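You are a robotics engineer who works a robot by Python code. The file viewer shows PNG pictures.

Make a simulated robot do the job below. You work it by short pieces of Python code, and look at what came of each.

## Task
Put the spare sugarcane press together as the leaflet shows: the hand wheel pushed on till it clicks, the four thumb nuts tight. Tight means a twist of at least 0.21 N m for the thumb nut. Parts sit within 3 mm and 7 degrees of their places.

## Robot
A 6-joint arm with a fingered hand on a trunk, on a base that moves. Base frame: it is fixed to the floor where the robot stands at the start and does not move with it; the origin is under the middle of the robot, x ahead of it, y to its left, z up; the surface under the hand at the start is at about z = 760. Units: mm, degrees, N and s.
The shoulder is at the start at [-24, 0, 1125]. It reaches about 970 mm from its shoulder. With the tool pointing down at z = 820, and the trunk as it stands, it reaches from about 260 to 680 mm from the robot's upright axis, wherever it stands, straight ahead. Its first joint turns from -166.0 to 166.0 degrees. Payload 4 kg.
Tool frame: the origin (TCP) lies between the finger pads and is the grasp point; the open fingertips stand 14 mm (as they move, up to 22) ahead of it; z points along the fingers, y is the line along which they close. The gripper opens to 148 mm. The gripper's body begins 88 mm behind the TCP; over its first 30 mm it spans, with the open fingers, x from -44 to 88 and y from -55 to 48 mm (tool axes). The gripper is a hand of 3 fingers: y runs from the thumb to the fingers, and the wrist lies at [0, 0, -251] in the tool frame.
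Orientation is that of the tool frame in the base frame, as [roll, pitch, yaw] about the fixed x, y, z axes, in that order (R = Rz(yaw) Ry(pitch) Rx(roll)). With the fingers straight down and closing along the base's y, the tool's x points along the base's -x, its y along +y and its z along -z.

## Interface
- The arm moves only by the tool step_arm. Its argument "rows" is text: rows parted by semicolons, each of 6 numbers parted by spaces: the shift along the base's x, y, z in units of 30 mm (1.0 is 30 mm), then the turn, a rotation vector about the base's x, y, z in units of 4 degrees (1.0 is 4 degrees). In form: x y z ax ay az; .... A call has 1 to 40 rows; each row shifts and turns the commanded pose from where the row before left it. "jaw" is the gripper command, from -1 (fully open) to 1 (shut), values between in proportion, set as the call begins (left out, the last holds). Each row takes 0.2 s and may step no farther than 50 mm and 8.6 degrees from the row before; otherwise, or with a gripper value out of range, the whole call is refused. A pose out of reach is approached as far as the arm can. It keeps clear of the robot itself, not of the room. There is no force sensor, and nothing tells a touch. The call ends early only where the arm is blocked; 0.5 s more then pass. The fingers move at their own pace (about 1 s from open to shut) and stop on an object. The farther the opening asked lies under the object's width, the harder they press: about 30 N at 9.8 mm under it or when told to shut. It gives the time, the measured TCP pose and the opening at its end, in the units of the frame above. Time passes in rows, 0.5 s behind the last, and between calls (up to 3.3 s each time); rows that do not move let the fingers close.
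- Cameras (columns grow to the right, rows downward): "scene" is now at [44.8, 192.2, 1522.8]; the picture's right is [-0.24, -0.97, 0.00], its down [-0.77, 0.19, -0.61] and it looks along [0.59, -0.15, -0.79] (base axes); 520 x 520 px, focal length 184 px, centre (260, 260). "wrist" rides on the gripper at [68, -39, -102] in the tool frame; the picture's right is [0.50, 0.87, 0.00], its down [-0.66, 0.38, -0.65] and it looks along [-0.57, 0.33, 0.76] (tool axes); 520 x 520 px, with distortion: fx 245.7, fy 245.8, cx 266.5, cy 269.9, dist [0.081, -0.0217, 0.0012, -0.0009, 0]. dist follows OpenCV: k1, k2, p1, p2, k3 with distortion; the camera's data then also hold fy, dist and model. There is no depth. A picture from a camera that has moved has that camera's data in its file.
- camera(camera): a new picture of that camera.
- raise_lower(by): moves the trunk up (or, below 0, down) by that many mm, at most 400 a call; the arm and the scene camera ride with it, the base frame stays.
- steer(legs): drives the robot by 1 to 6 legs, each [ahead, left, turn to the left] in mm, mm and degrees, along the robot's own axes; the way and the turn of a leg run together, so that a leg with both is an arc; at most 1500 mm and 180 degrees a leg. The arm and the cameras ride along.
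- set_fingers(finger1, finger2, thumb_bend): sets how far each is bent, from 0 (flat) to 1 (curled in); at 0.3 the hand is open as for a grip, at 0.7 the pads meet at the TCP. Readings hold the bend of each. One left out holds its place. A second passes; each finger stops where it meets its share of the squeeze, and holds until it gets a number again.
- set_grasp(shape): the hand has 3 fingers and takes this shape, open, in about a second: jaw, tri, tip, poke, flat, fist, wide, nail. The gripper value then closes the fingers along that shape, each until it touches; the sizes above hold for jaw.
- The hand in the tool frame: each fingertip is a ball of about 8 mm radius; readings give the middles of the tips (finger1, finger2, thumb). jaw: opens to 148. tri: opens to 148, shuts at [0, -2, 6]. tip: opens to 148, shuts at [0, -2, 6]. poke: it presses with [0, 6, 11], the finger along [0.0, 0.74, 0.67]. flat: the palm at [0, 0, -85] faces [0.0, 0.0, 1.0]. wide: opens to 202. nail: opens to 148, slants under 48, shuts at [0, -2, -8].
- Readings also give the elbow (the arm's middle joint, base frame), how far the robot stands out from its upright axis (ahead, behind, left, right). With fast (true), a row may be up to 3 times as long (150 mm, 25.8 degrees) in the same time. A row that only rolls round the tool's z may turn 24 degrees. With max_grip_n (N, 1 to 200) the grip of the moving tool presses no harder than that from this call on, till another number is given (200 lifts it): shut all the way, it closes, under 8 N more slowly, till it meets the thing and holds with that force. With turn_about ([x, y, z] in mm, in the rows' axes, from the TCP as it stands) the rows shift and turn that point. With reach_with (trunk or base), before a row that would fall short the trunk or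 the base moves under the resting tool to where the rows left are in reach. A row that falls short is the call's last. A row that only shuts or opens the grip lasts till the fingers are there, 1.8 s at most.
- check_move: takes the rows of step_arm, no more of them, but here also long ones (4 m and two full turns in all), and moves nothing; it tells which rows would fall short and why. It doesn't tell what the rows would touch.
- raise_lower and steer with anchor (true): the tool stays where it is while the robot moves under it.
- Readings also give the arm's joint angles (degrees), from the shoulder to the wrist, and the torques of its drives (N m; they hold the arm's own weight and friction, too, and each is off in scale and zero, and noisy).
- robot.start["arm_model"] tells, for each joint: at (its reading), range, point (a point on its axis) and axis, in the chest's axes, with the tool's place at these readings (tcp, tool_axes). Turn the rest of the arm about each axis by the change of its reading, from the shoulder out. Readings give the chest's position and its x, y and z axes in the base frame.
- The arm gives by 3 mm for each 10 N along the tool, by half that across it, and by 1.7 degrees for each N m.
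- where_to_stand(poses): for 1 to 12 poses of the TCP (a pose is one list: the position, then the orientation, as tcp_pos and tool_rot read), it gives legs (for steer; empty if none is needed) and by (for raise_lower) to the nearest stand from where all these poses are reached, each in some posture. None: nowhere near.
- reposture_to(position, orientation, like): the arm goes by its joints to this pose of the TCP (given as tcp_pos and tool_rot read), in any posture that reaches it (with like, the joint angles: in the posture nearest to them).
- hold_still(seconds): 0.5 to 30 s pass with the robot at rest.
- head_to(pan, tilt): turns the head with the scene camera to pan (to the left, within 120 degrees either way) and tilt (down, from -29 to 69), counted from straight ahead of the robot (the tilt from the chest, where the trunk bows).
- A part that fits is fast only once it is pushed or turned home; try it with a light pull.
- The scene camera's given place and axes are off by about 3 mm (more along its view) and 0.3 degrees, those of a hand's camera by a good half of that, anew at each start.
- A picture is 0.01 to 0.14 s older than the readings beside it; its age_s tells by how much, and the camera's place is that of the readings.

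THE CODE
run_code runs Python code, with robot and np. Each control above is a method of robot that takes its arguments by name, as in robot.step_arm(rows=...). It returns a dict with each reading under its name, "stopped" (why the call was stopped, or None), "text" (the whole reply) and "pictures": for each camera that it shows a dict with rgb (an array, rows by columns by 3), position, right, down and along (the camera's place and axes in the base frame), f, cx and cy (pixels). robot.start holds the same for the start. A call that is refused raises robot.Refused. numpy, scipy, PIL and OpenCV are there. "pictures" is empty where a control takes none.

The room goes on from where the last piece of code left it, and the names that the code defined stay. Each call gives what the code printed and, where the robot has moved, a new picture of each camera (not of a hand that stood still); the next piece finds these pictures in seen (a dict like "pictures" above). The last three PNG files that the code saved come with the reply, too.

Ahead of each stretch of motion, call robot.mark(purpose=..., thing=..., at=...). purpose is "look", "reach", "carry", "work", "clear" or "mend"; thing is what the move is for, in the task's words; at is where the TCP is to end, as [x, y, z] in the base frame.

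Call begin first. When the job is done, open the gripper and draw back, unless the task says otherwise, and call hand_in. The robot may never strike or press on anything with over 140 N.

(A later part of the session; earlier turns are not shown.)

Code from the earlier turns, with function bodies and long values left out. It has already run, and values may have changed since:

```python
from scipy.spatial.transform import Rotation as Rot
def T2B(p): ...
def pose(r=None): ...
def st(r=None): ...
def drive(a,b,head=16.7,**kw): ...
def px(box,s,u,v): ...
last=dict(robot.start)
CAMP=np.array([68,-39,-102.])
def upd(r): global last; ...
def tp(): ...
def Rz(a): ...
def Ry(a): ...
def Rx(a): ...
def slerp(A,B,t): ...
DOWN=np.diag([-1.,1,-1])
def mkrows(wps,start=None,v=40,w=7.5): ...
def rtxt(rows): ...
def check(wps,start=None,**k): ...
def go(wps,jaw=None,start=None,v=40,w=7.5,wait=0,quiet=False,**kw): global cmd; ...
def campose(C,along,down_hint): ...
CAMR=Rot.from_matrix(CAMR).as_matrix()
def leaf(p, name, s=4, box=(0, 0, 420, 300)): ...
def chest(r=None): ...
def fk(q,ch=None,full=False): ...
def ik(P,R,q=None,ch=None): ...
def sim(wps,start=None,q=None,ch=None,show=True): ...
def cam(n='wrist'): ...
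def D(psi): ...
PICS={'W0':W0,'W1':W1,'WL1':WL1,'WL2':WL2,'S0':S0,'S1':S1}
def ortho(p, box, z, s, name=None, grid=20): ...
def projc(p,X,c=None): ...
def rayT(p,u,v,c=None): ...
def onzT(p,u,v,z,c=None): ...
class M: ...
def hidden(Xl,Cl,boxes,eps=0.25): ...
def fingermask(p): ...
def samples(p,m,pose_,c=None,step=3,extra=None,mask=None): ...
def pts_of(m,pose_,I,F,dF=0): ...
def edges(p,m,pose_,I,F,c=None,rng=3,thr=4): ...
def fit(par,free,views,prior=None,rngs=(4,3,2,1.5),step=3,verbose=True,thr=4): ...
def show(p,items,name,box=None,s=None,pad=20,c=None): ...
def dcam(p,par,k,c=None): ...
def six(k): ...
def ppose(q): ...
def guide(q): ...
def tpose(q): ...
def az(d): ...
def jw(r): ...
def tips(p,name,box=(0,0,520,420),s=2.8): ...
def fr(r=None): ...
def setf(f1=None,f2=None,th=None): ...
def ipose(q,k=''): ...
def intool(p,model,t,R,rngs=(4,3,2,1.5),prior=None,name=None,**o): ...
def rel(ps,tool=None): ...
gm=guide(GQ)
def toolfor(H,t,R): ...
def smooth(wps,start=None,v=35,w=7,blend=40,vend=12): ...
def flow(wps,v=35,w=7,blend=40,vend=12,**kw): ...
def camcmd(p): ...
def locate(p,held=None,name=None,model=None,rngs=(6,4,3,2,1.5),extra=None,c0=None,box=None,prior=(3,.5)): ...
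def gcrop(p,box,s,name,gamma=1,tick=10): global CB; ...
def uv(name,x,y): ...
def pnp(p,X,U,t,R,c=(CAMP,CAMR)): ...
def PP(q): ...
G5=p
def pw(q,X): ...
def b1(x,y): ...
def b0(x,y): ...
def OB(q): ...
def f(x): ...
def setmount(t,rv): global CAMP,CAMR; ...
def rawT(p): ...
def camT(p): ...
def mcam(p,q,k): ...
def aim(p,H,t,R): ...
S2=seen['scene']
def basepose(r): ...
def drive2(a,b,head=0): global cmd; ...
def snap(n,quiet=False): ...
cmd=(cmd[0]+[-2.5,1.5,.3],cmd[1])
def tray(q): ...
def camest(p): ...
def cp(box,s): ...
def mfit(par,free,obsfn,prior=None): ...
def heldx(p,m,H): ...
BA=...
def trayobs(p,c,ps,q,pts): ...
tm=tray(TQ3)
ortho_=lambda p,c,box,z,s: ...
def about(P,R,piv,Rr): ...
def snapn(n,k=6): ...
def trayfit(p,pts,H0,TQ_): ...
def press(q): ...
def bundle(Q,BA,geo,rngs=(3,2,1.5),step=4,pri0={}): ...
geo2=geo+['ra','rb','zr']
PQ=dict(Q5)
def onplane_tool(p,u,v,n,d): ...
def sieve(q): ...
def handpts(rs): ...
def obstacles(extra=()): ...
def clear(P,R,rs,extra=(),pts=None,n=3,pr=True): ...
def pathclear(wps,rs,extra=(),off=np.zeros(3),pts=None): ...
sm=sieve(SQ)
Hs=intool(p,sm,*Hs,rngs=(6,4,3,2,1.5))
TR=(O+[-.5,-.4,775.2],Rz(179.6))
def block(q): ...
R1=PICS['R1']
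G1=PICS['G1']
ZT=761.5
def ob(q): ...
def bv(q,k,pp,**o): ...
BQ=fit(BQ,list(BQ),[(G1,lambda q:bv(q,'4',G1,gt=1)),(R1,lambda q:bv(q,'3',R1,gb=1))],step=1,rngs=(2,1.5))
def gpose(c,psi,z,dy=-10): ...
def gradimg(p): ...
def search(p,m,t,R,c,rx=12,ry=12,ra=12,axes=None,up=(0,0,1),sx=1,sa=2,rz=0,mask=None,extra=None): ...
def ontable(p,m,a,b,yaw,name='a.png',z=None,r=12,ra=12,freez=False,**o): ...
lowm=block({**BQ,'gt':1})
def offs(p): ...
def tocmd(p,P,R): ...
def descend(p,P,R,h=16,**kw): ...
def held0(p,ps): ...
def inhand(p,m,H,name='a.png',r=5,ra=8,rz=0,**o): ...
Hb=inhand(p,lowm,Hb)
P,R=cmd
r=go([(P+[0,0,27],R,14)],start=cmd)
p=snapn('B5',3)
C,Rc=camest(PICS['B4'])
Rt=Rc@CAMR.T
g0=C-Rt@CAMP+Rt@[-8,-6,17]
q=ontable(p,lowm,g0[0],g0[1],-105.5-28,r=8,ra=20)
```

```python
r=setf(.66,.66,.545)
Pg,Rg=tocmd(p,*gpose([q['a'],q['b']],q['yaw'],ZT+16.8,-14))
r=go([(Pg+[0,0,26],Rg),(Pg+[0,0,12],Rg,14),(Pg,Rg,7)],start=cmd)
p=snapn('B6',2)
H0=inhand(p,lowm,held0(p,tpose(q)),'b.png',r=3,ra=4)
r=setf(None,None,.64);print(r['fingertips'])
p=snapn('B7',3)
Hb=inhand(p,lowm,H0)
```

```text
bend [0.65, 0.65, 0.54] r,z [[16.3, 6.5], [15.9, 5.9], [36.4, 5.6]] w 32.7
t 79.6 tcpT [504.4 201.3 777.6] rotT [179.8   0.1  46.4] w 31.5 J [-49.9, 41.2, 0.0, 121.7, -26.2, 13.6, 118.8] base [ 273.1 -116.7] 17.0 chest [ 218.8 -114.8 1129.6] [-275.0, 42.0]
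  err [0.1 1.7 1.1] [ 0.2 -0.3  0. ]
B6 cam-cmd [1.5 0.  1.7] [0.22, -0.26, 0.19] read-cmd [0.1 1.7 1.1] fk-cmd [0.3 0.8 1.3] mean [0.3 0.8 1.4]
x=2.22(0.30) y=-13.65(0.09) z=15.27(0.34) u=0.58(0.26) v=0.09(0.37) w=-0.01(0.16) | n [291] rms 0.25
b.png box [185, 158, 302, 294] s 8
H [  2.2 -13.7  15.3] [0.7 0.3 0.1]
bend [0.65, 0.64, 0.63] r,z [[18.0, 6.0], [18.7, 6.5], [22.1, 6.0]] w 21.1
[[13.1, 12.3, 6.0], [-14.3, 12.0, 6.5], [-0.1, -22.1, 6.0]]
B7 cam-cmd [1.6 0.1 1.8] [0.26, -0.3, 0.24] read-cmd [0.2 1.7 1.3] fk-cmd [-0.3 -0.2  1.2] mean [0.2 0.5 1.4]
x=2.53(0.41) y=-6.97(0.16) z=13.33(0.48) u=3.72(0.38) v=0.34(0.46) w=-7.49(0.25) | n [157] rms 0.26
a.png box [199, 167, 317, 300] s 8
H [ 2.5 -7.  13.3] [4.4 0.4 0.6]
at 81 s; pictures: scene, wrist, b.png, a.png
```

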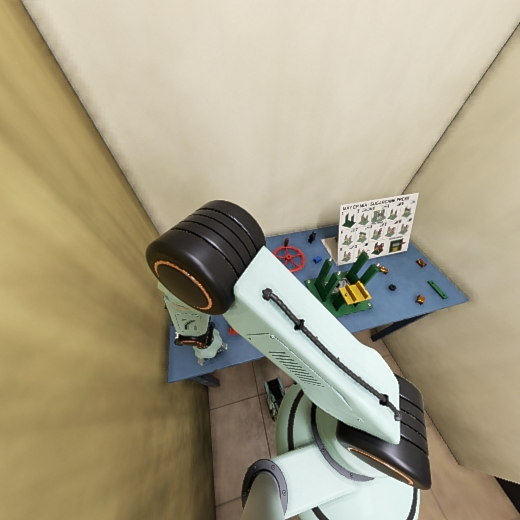

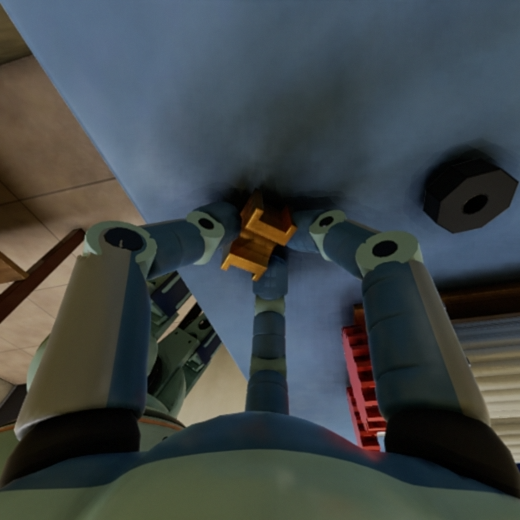

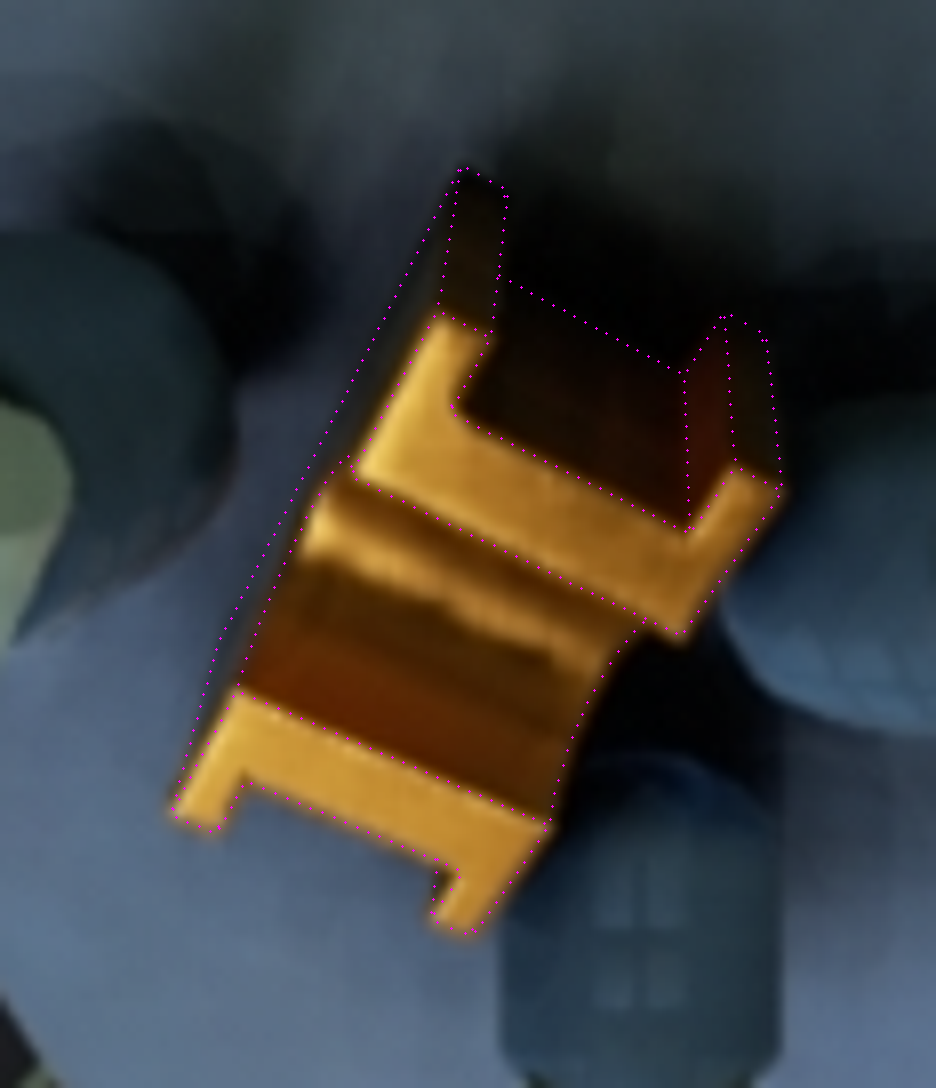

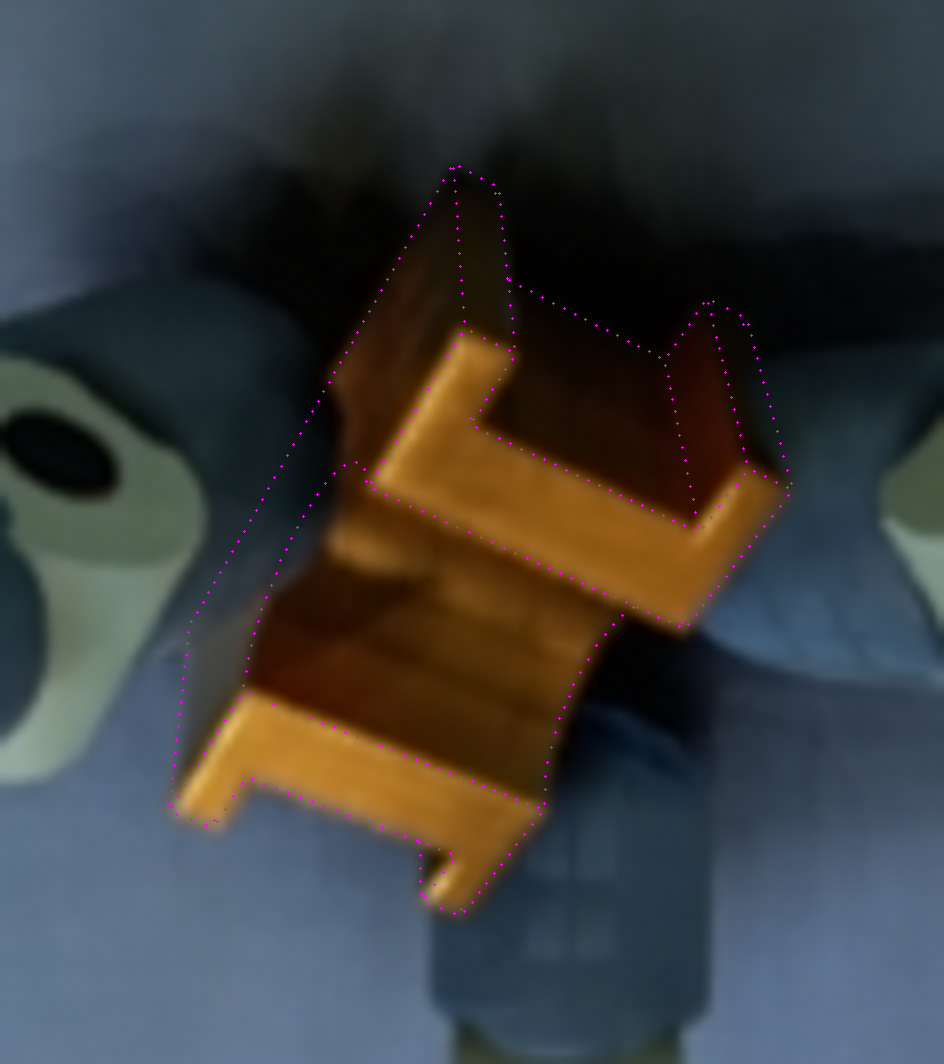

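```python
BC=PQ['gi']+PQ['t']/2
def target(H,t,R=np.eye(3)):
    ps=ppose(PQ);return toolfor(H,ps[1]@np.array(t,float)+ps[0],ps[1]@R)
Pg,Rg=target(Hb,(0,BC,982),Rz(180));Pg-=[1.5,1,.5];print(Pg,Rot.from_matrix(Rg).as_euler('xyz',degrees=True))
wps=smooth([(cmd[0]+[0,0,70],None),([560,-20,985],slerp(cmd[1],Rg,.6)),(Pg+[0,75,42],Rg),(Pg+[0,0,36],Rg),(Pg,Rg)],v=40,blend=25)
pathclear(wps,(18,18,22));sim(wps[::5]+[(Pg-[0,0,85],Rg)])
robot.mark(purpose='carry',thing='lower bronze bearing',at=T2B(Pg-[0,0,85]).tolist())
r=go(wps,start=cmd,w=8.5)
p=snapn('B8',4);print(r['fingertips'])
Hb=inhand(p,lowm,Hb,'b.png',r=3,ra=4)
locate(p,(lowm,Hb),'a.png',rngs=(5,3,2,1.5),prior=(1,.15),box=(100,0,440,400));
```

```text
[ 628.5 -292.7  995.3] [175.6   0.4   0.5]
min clearance [(5.6, [629.0, -293.0, 995.0]), (9.1, [629.0, -293.0, 1007.0])]
[504.3 199.6 788.3] [-50.   39.7 122.  -23.1  15.1 115.7] 
[527.1 109.7 903.2] [-40.3  17.8 132.1 -13.8  25.8 107.4] 
[572.6 -56.5 994.7] [-13.3   0.2 133.9  -7.5  39.4  93.6] 
[ 628.5 -238.3 1035.6] [ 16.2   4.  120.   -3.   47.8  75.4] 
[ 628.5 -292.7  995.3] [ 23.6  10.5 119.3  -1.7  41.8  67.4] 
[ 628.5 -292.7  910.3] [ 22.9  20.5 122.3  -2.6  28.8  69. ] 
t 85.4 tcpT [ 627.9 -291.7  994.7] rotT [175.3   0.1   0.6] w 20.7 J [23.5, 10.1, 0.0, 119.8, -1.9, 41.4, 67.5] base [ 273.1 -116.7] 17.0 chest [ 218.9 -115.  1129.6] [-275.0, 42.0]
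  err [-0.7  1.  -0.6] [-0.3 -0.3  0.1]
B8 cam-cmd [0.4 2.5 1.2] [-0.09, -0.17, 0.27] read-cmd [-0.7  1.  -0.6] fk-cmd [-1.2  0.7  0.7] mean [-0.8  1.4  0.4]
[[13.0, 10.7, 5.1], [-13.0, 11.2, 4.2], [-0.1, -22.1, 6.0]]
x=2.14(0.19) y=-6.19(0.15) z=13.94(0.33) u=-2.51(0.33) v=-0.13(0.33) w=0.22(0.28) | n [176] rms 0.26
b.png box [199, 167, 316, 300] s 8
H [ 2.1 -6.2 13.9] [1.9 0.3 0.8]
Ax=0.00(0.15) Ay=-0.32(0.15) Az=-0.46(0.14) Au=-0.25(0.03) Av=0.17(0.04) Aw=0.02(0.03) | n [694] rms 0.37
tool [ 628.7 -291.   996.5] tool-cmd [0.16, 1.72, 1.13] [-0.34, -0.0, 0.29]
held rel press [-1.75, 78.91, 982.05] [2.86, -0.08, -179.92]
a.png box [100, 0, 440, 400] s 3.0
at 85 s; pictures: scene, wrist, b.png, a.png
```

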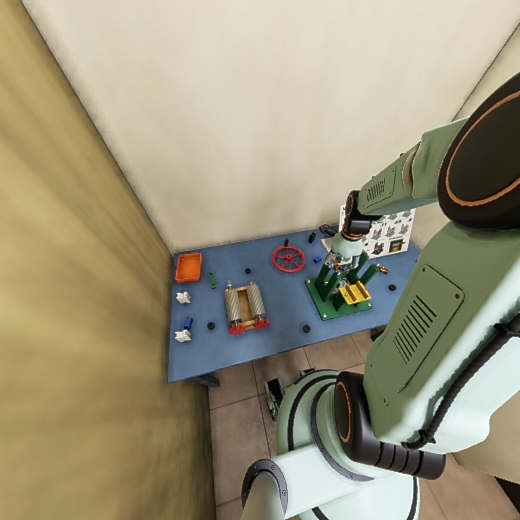

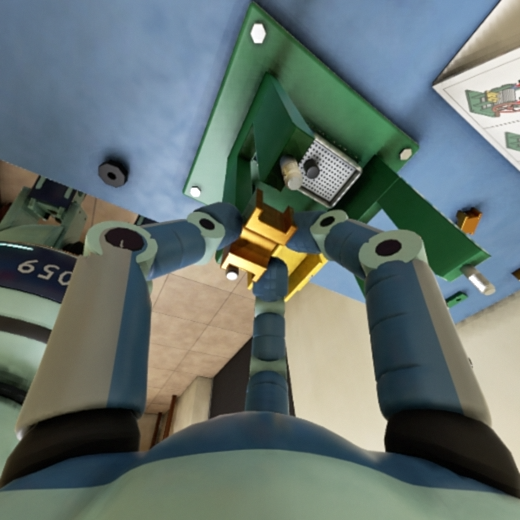

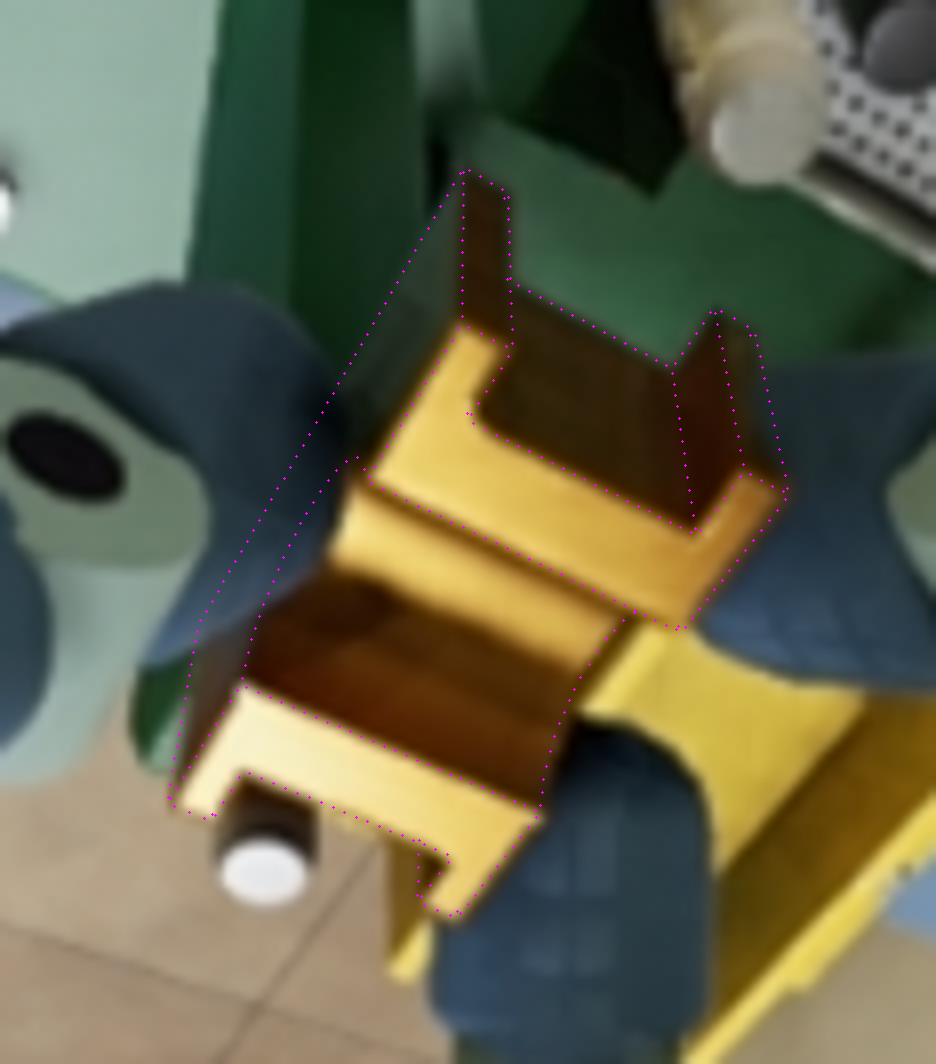

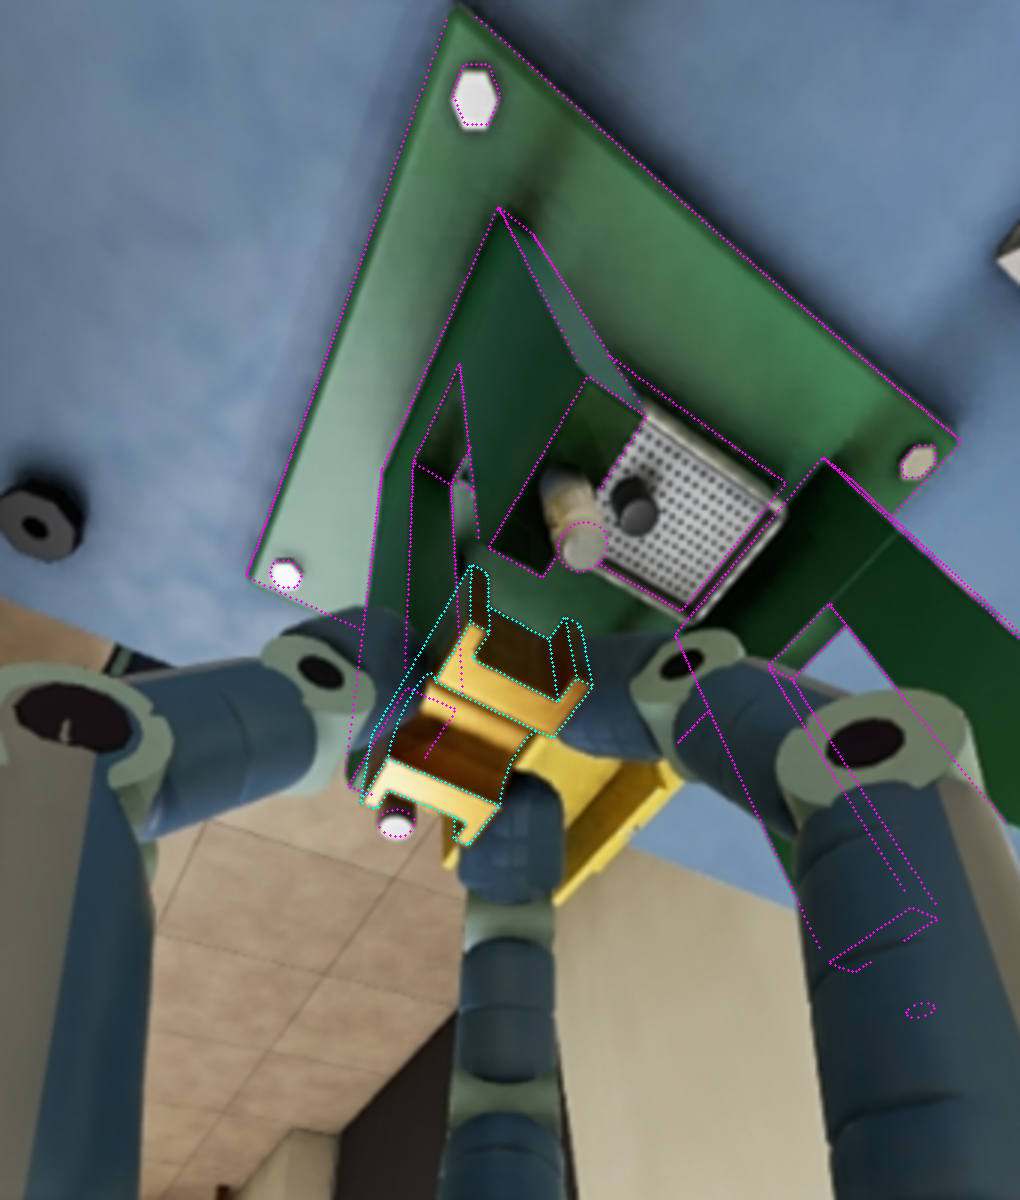

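```python
B8=p
gx_=(gm,(pw(PQ,[PQ['pa'],0,PQ['zf']]),np.eye(3)))
BA2={k:BA[k] for k in ('W1','G5','G6','G8','T0','T8')}
BA2['B8']=dict(extra=[heldx(B8,lowm,Hb),gx_,(tm,TR)]);BA2['V3']=dict(extra=[heldx(PICS['V3'],sm,Hs),gx_,(tm,TR)]);BA2['V5']=dict(extra=[gx_,(tm,TR)])
Q=dict(PQ);Q.update(guide=0,cw=1.3,t=13.7)
Q6,V=bundle(Q,BA2,geo2+['sr'],rngs=(2,1.5),pri0=dict(Mz=(-.7,.3)))
show(B8,[V[6][1](Q6)],'a.png',box=(215,110,335,290));show(G5,[V[1][1](Q6)],'b.png',box=(400,40,520,170));show(PICS['G8'],[V[3][1](Q6)],'c.png',box=(330,140,450,240))
```

```text
ca=632.30(0.36) cb=-365.03(0.36) yaw=-0.08(0.13) zb=774.60(1.48) gi=72.58(0.18) t=13.07(0.05) sh=15.53(0.09) po=46.84(0.13) zt=967.96(1.43) zs=845.90(1.49) zu=992.20(1.43) a0=-117.71(0.29) a1=78.85(0.20) bh=119.22(0.29) sa=31.97(0.13) cw=0.91(0.06) cs=1.43(0.17) k0=-104.74(0.29) k1=65.18(0.18) kb=104.92(0.27) kr=7.10(0.04) kh=7.14(0.13) f0=-111.51(0.38) f1=-50.71(0.18) fh=48.93(0.17) zf=880.65(1.50) ra=32.75(0.12) rb=61.56(0.22) zr=783.66(1.48) sr=3.07(0.07) Mx=-1.71(0.45) My=2.17(0.48) Mz=-0.67(1.42) Mu=-0.12(0.04) Mv=-0.16(0.04) Mw=0.03(0.12) W1_x=-0.92(0.61) W1_y=0.25(0.64) W1_z=0.12(0.53) W1_u=-0.08(0.05) W1_v=-0.12(0.05) W1_w=-0.06(0.05) G5_x=0.46(0.42) G5_y=-1.06(0.42) G5_z=0.64(0.34) G5_u=0.13(0.04) G5_v=0.03(0.05) G5_w=-0.02(0.04) G6_x=-0.55(0.52) G6_y=-0.67(0.42) G6_z=-0.73(0.35) G6_u=0.03(0.05) G6_v=0.02(0.05) G6_w=-0.02(0.05) G8_x=0.18(0.47) G8_y=0.52(0.46) G8_z=0.08(0.45) G8_u=-0.09(0.05) G8_v=-0.05(0.06) G8_w=0.05(0.06) T0_x=0.53(0.67) T0_y=0.20(0.69) T0_z=0.50(0.55) T0_u=-0.02(0.07) T0_v=-0.04(0.08) T0_w=-0.00(0.07) T8_x=0.28(0.43) T8_y=-0.11(0.43) T8_z=0.01(0.47) T8_u=-0.10(0.05) T8_v=-0.08(0.06) T8_w=-0.03(0.04) B8_x=-0.21(0.41) B8_y=-0.95(0.39) B8_z=-0.31(0.35) B8_u=-0.17(0.05) B8_v=0.19(0.05) B8_w=0.04(0.05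) V3_x=0.56(0.46) V3_y=2.24(0.43) V3_z=0.08(0.41) V3_u=0.10(0.05) V3_v=0.00(0.05) V3_w=-0.06(0.04) V5_x=-0.32(0.48) V5_y=-0.42(0.44) V5_z=-0.40(0.39) V5_u=-0.11(0.05) V5_v=-0.18(0.06) V5_w=0.10(0.05) | n [467, 445, 504, 410, 226, 512, 493, 770, 458] rms 0.27
a.png box [215, 110, 335, 290] s 6.67
b.png box [400, 40, 520, 170] s 9.23
c.png box [330, 140, 450, 240] s 10
at 85 s; pictures: a.png, b.png, c.png
```

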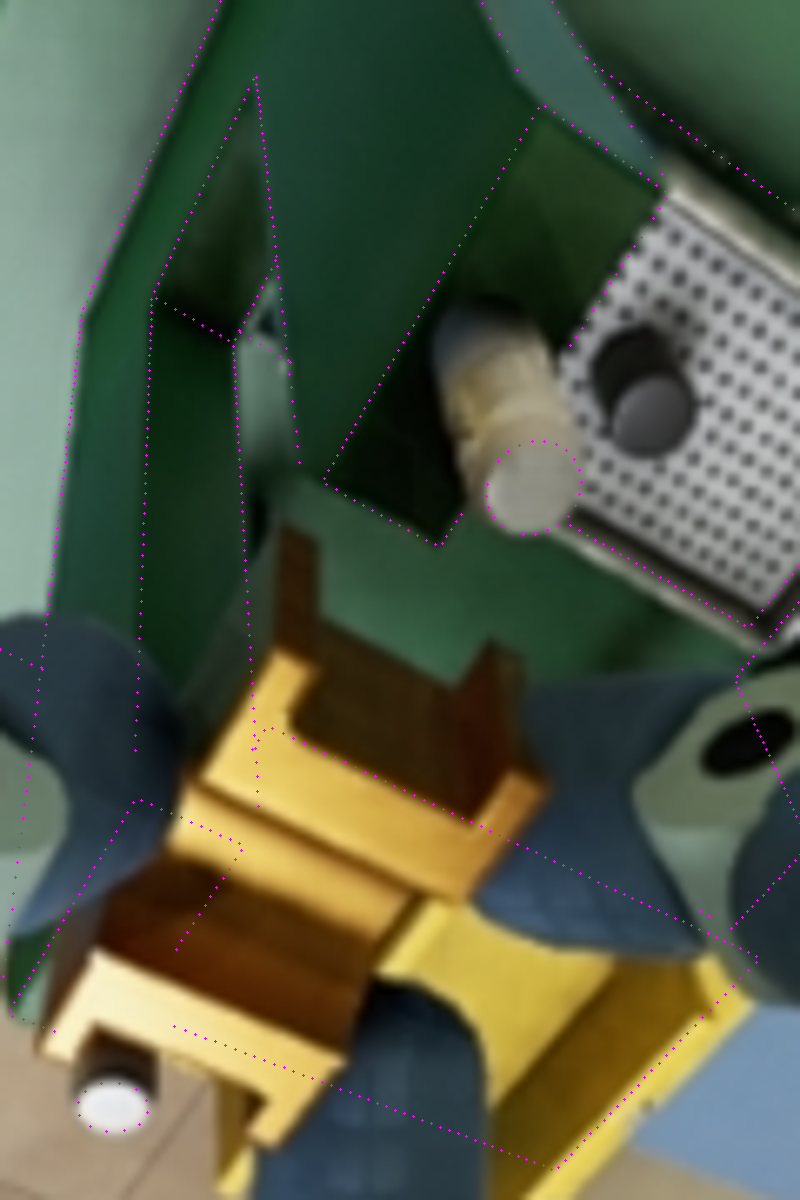

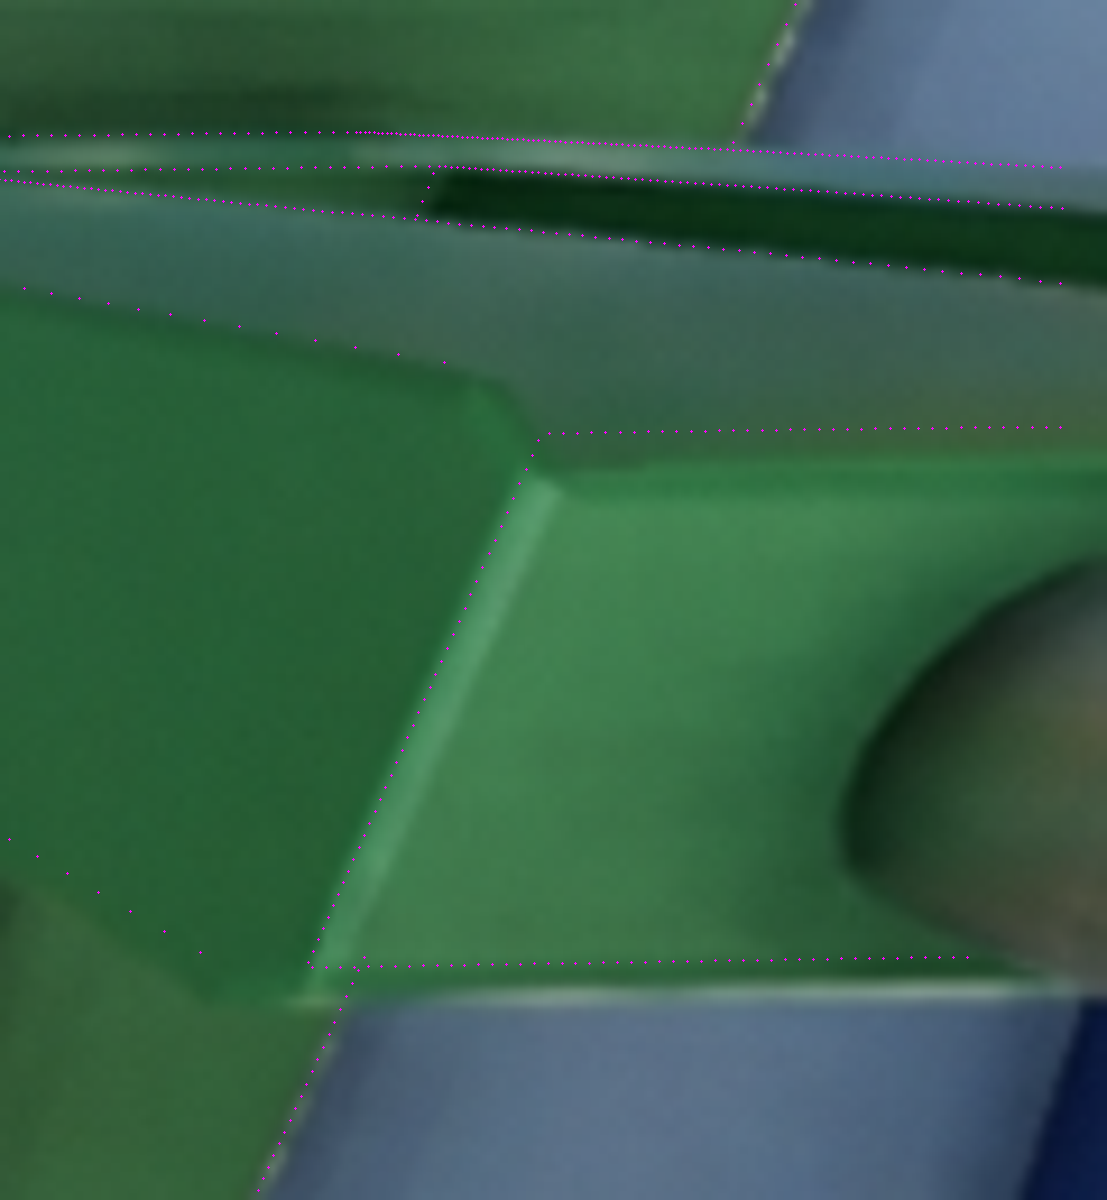

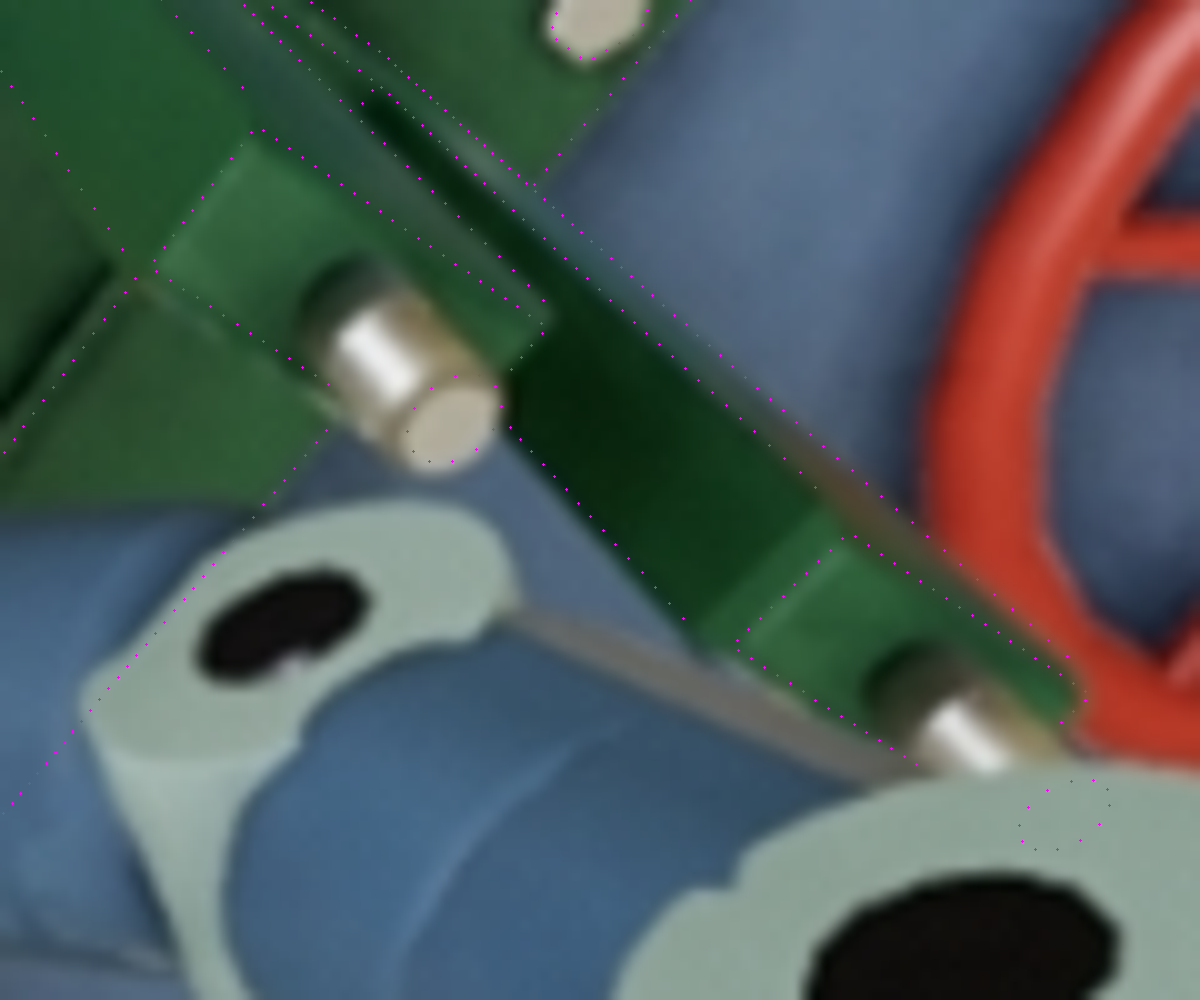

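```python
PQ=dict(Q6);PQ.update(guide=1,cw=1.0);O=ppose(PQ)[0];BC=PQ['gi']+PQ['t']/2
setmount(np.array([-1.7,2.25,-.7]),[-.1,-.17,0.02])
EX=[(tm,TR)]
Hb=inhand(p,lowm,Hb,None,r=1,ra=0)
locate(p,(lowm,Hb),rngs=(3,2,1.5),prior=(1,.15),extra=EX)
Pg,Rg=aim(p,Hb,(0,BC,971),Rz(180))
r=go([(Pg+[0,0,4],Rg,8),(Pg,Rg)],start=cmd)
p=snapn('B9',4)
Hb=inhand(p,lowm,Hb,None,r=1,ra=2)
locate(p,(lowm,Hb),'a.png',rngs=(4,3,2,1.5),prior=(1,.15),box=(205,130,335,300),extra=EX);
```

```text
x=2.12(0.19) y=-6.26(0.15) z=13.90(0.32) u=-0.12(0.33) v=0.02(0.33) w=0.02(0.28) | n [177] rms 0.26
H [ 2.1 -6.3 13.9] [1.8 0.3 0.8]
Ax=0.16(0.13) Ay=-0.43(0.12) Az=-0.75(0.11) Au=-0.22(0.03) Av=0.21(0.03) Aw=0.04(0.03) | n [651] rms 0.33
tool [ 628.8 -291.1  996.2] tool-cmd [0.25, 1.65, 0.88] [-0.31, 0.05, 0.31]
held rel press [-1.68, 79.06, 981.84] [2.94, -0.11, -179.93]
t 86.2 tcpT [ 629.5 -290.2  984.5] rotT [177.9   0.    0.6] w 20.7 J [24.8, 12.0, 0.0, 119.1, 2.0, 41.1, 63.3] base [ 273.  -116.6] 17.0 chest [ 218.8 -114.8 1129.6] [-275.0, 42.0]
  err [-0.6  3.2  0.3] [-0.6 -0.2  0.2]
B9 cam-cmd [1.5 2.8 1.2] [-0.54, -0.34, 0.28] read-cmd [-0.6  3.2  0.3] fk-cmd [-0.   1.2  1.2] mean [-0.1  2.4  0.9]
x=2.27(0.19) y=-6.23(0.14) z=13.77(0.33) u=-0.06(0.31) v=0.08(0.32) w=-0.27(0.29) | n [176] rms 0.24
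H [ 2.3 -6.2 13.8] [1.7 0.4 0.6]
Ax=0.02(0.12) Ay=-0.60(0.11) Az=-0.78(0.10) Au=-0.15(0.03) Av=0.35(0.03) Aw=0.05(0.03) | n [632] rms 0.34
tool [ 631.1 -291.5  985.2] tool-cmd [0.92, 1.9, 0.93] [-0.69, 0.01, 0.33]
held rel press [0.82, 79.26, 971.15] [0.44, 0.11, -179.71]
a.png box [205, 130, 335, 300] s 7.06
at 86 s; pictures: scene, wrist, a.png
```

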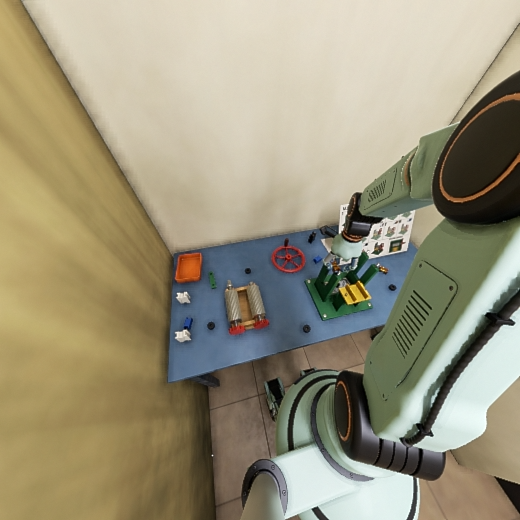

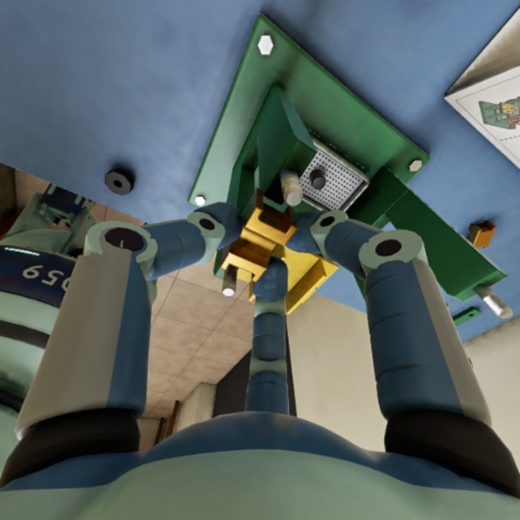

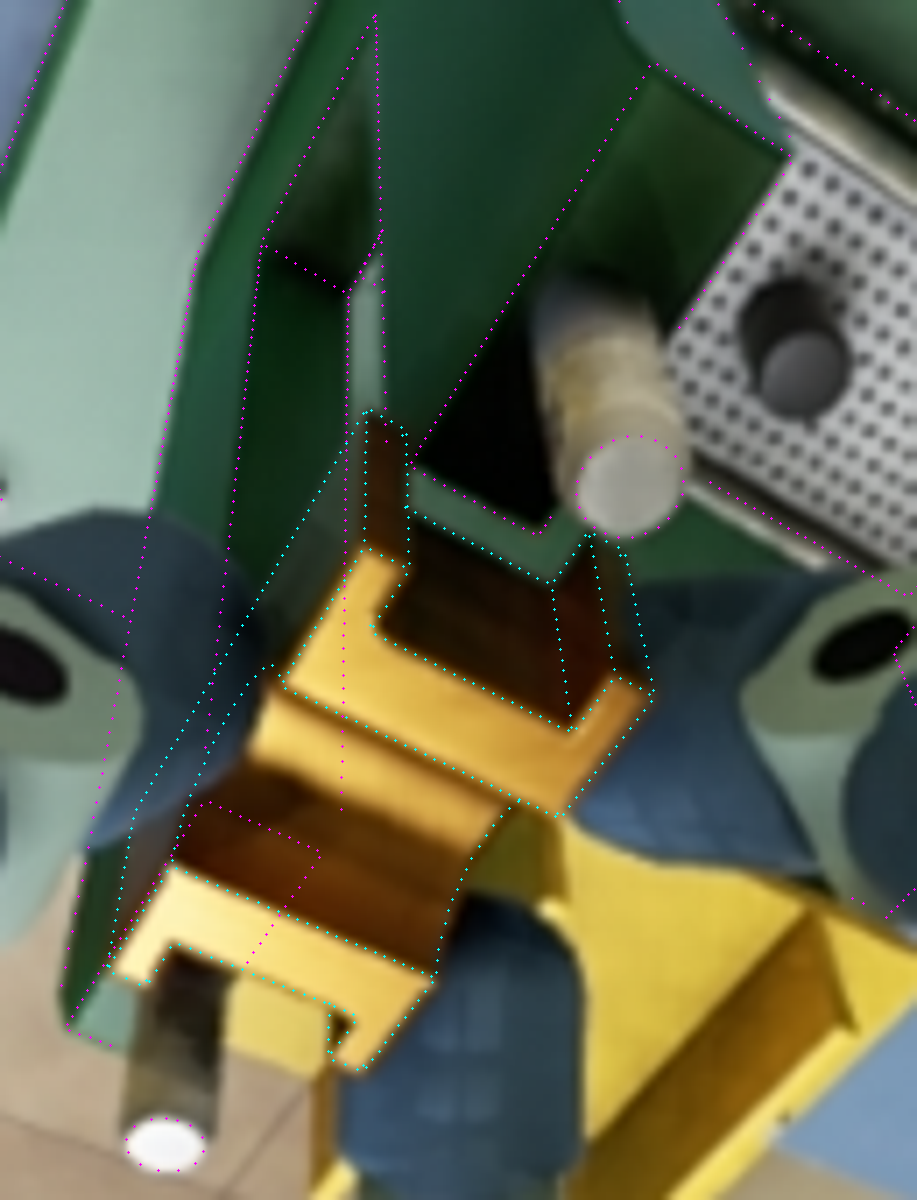

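```python
Pg,Rg=aim(p,Hb,(0,BC,970),Rz(180))
r=go([(Pg,Rg),(Pg-[0,0,16],Rg,4)],start=cmd)
p=snapn('B10',4);print(r['fingertips'])
Hb=inhand(p,lowm,Hb,None,r=2,ra=2)
locate(p,(lowm,Hb),'a.png',rngs=(4,3,2,1.5),prior=(1,.15),box=(205,130,335,320),extra=EX)
P,R=p['loc']
for dz in (50,54,58): clear(P-[0,0,dz],R,(17,17,22));
```

```text
t 87.4 tcpT [ 630.4 -292.   968.5] rotT [178.4   0.    0. ] w 20.5 J [25.0, 13.9, 0.0, 119.8, 2.9, 38.6, 62.8] base [ 273.1 -116.7] 17.0 chest [ 218.9 -115.  1129.6] [-275.0, 42.0]
  err [1.  1.7 1.5] [-0.6 -0.4 -0.2]
B10 cam-cmd [1.3 1.7 0.6] [-0.53, -0.47, 0.08] read-cmd [1.  1.7 1.5] fk-cmd [0.8 0.9 1.5] mean [0.7 1.4 1.2]
[[13.0, 10.7, 5.1], [-13.0, 11.2, 4.2], [-0.1, -22.1, 6.0]]
x=1.90(0.31) y=-6.23(0.15) z=14.09(0.38) u=0.09(0.33) v=-0.65(0.40) w=0.22(0.30) | n [157] rms 0.23
H [ 1.9 -6.2 14.1] [ 1.8 -0.3  0.8]
Ax=0.34(0.11) Ay=0.92(0.12) Az=0.50(0.10) Au=-0.18(0.03) Av=0.29(0.03) Aw=0.05(0.03) | n [628] rms 0.35
tool [ 630.5 -291.4  968.6] tool-cmd [1.1, 2.26, 1.6] [-0.72, -0.17, 0.13]
held rel press [-0.11, 79.45, 954.35] [-0.06, -0.47, 179.56]
a.png box [205, 130, 335, 320] s 6.32
[ -1.8  73.6 918.6] [(-1.1, 'post', 'tip'), (-1.1, 'post', 'tip'), (7.7, 'stud', 'prox')]
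[ -1.8  73.6 914.6] [(-1.1, 'post', 'tip'), (-1.1, 'post', 'tip'), (7.0, 'stud', 'prox')]
[ -1.8  73.6 910.6] [(-1.1, 'post', 'tip'), (-1.1, 'post', 'tip'), (3.4, 'stud', 'body')]
at 87 s; pictures: scene, wrist, a.png
```

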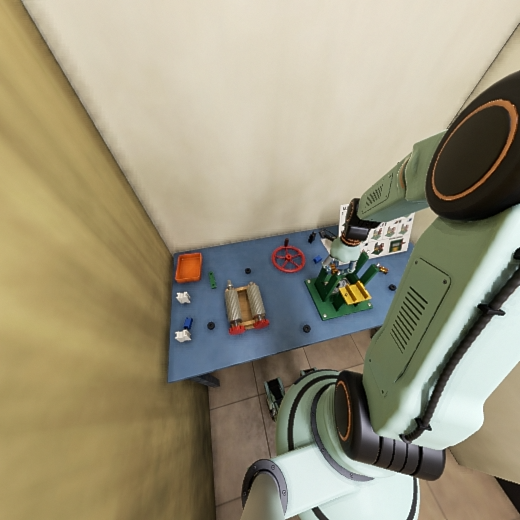

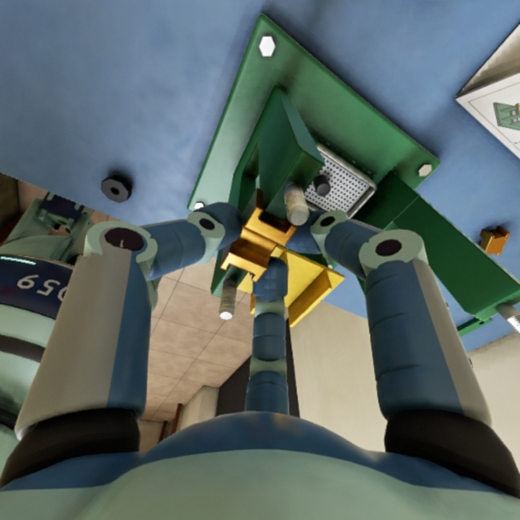

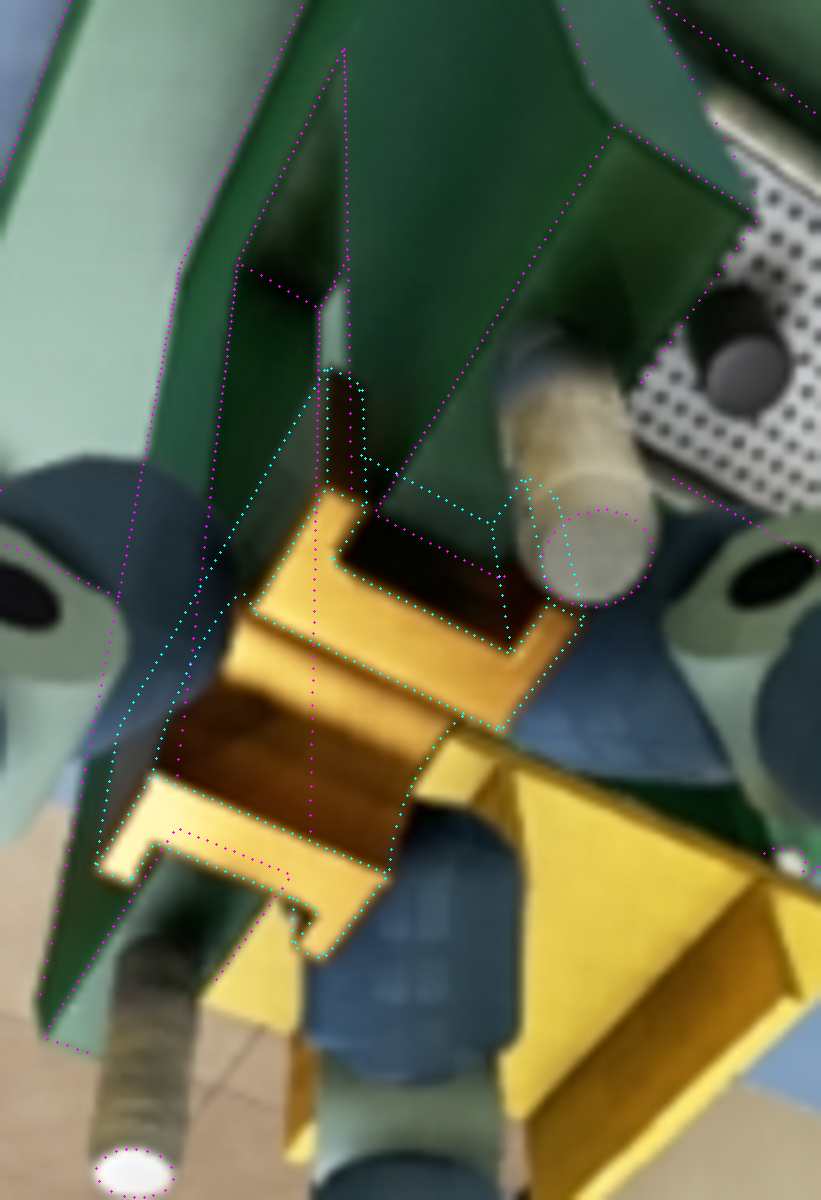

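```python
P,R=cmd
r=go([(P+[0,-.3,-55],R,9)],start=cmd)
p=snapn('B11',2);print(r['fingertips'])
robot.mark(purpose='clear',thing='lower bronze bearing',at=T2B(P+[0,0,60]).tolist())
r=setf(.63,.63,.55)
p=snapn('B12',3)
locate(p,None,rngs=(4,3,2,1.5),prior=(1,.15),extra=EX)
PB=lambda s,z: (pw(PQ,[0,s*BC,z]),Rz(PQ['yaw']))
show(p,[(press(PQ),ppose(PQ)),(lowm,PB(1,PQ['zs']))],'a.png',box=(170,120,370,330),c=p['cloc'])
```

```text
t 89.2 tcpT [ 630.8 -292.7  913.4] rotT [178.4   0.    0. ] w 20.5 J [24.6, 20.6, 0.0, 121.3, 3.5, 30.4, 62.5] base [ 273.1 -116.7] 17.0 chest [ 218.8 -115.  1129.6] [-275.0, 42.0]
  err [1.4 1.2 1.4] [-0.6 -0.4 -0.2]
B11 cam-cmd [2.7 1.7 1.8] [-0.46, -0.57, 0.06] read-cmd [1.4 1.2 1.4] fk-cmd [1.5 0.7 1.5] mean [1.6 1.2 1.5]
[[13.0, 10.7, 5.1], [-13.6, 11.2, 5.3], [-0.1, -22.1, 6.0]]
bend [0.63, 0.63, 0.55] r,z [[20.6, 6.3], [21.5, 5.3], [36.3, 5.8]] w 35.7
B12 cam-cmd [2.6 1.5 2.1] [-0.5, -0.57, 0.04] read-cmd [1.3 1.1 1.6] fk-cmd [1.4 0.5 1.5] mean [1.4 1.  1.7]
Ax=-0.22(0.09) Ay=0.24(0.09) Az=-1.94(0.09) Au=-0.08(0.03) Av=0.33(0.03) Aw=0.07(0.02) | n [723] rms 0.35
tool [ 631.2 -292.5  912.6] tool-cmd [1.81, 1.49, 0.58] [-0.58, -0.24, 0.11]
a.png box [170, 120, 370, 330] s 5.71
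at 90 s; pictures: scene, wrist, a.png
```

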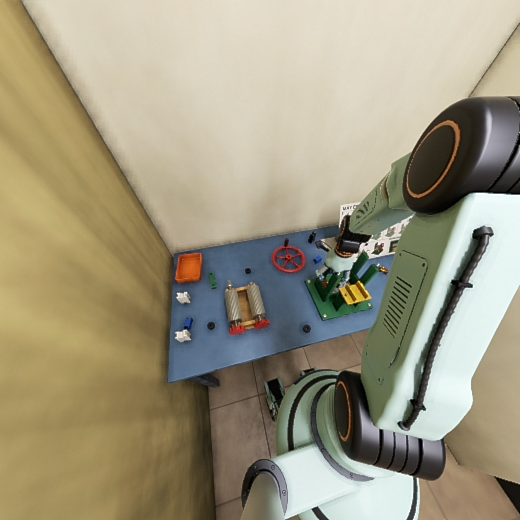

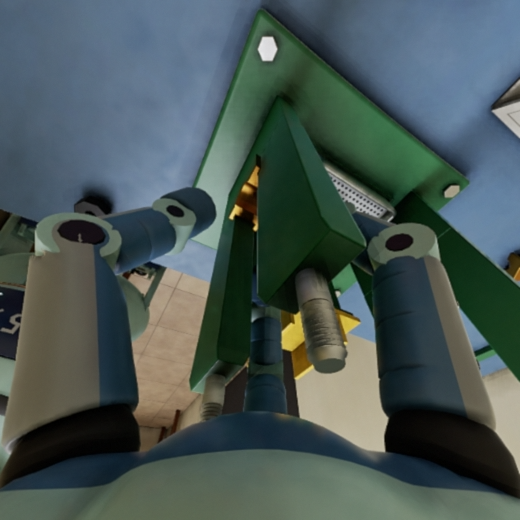

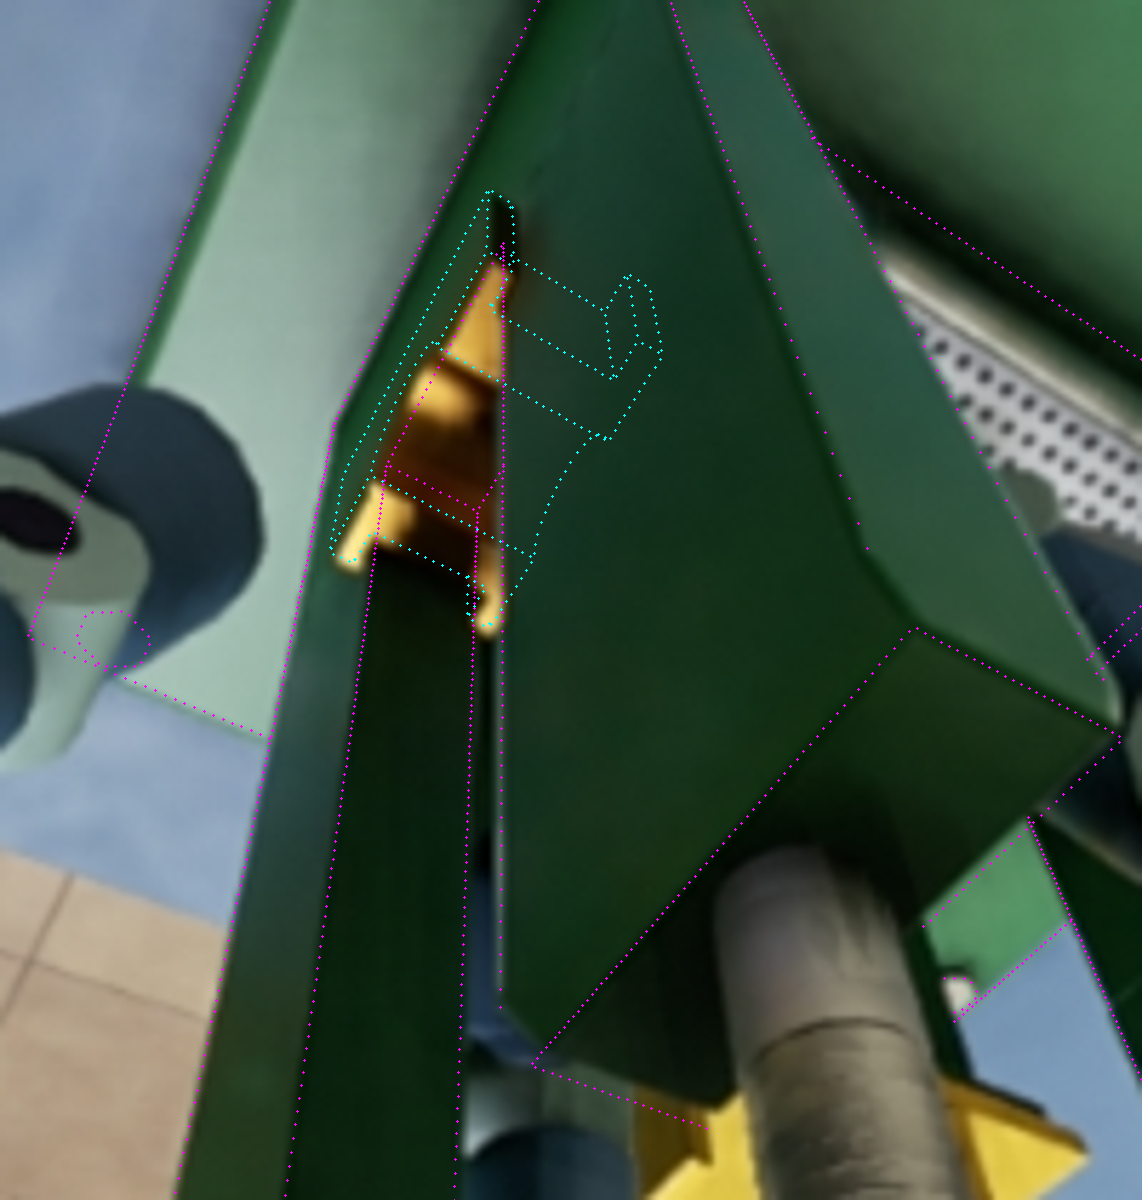

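```python
gcrop(R1,(0,0,200,460),3,'a.png',.8,20)
ortho(G1,(600,800,-980,-820),ZT,5,'b.png')
S=cam('scene');PICS['S4']=S
gcrop(PICS['G8'],(0,100,280,400),4,'c.png',.8,20)
for pp,u,v in [(S2,408,300),(S,468,300)]: print('table corner',onzT(pp,u,v,ZT))
```

```text
table corner [ 441.5 -904.6  761.5]
table corner [ 443.4 -911.3  761.5]
at 90 s; pictures: a.png, b.png, c.png
```

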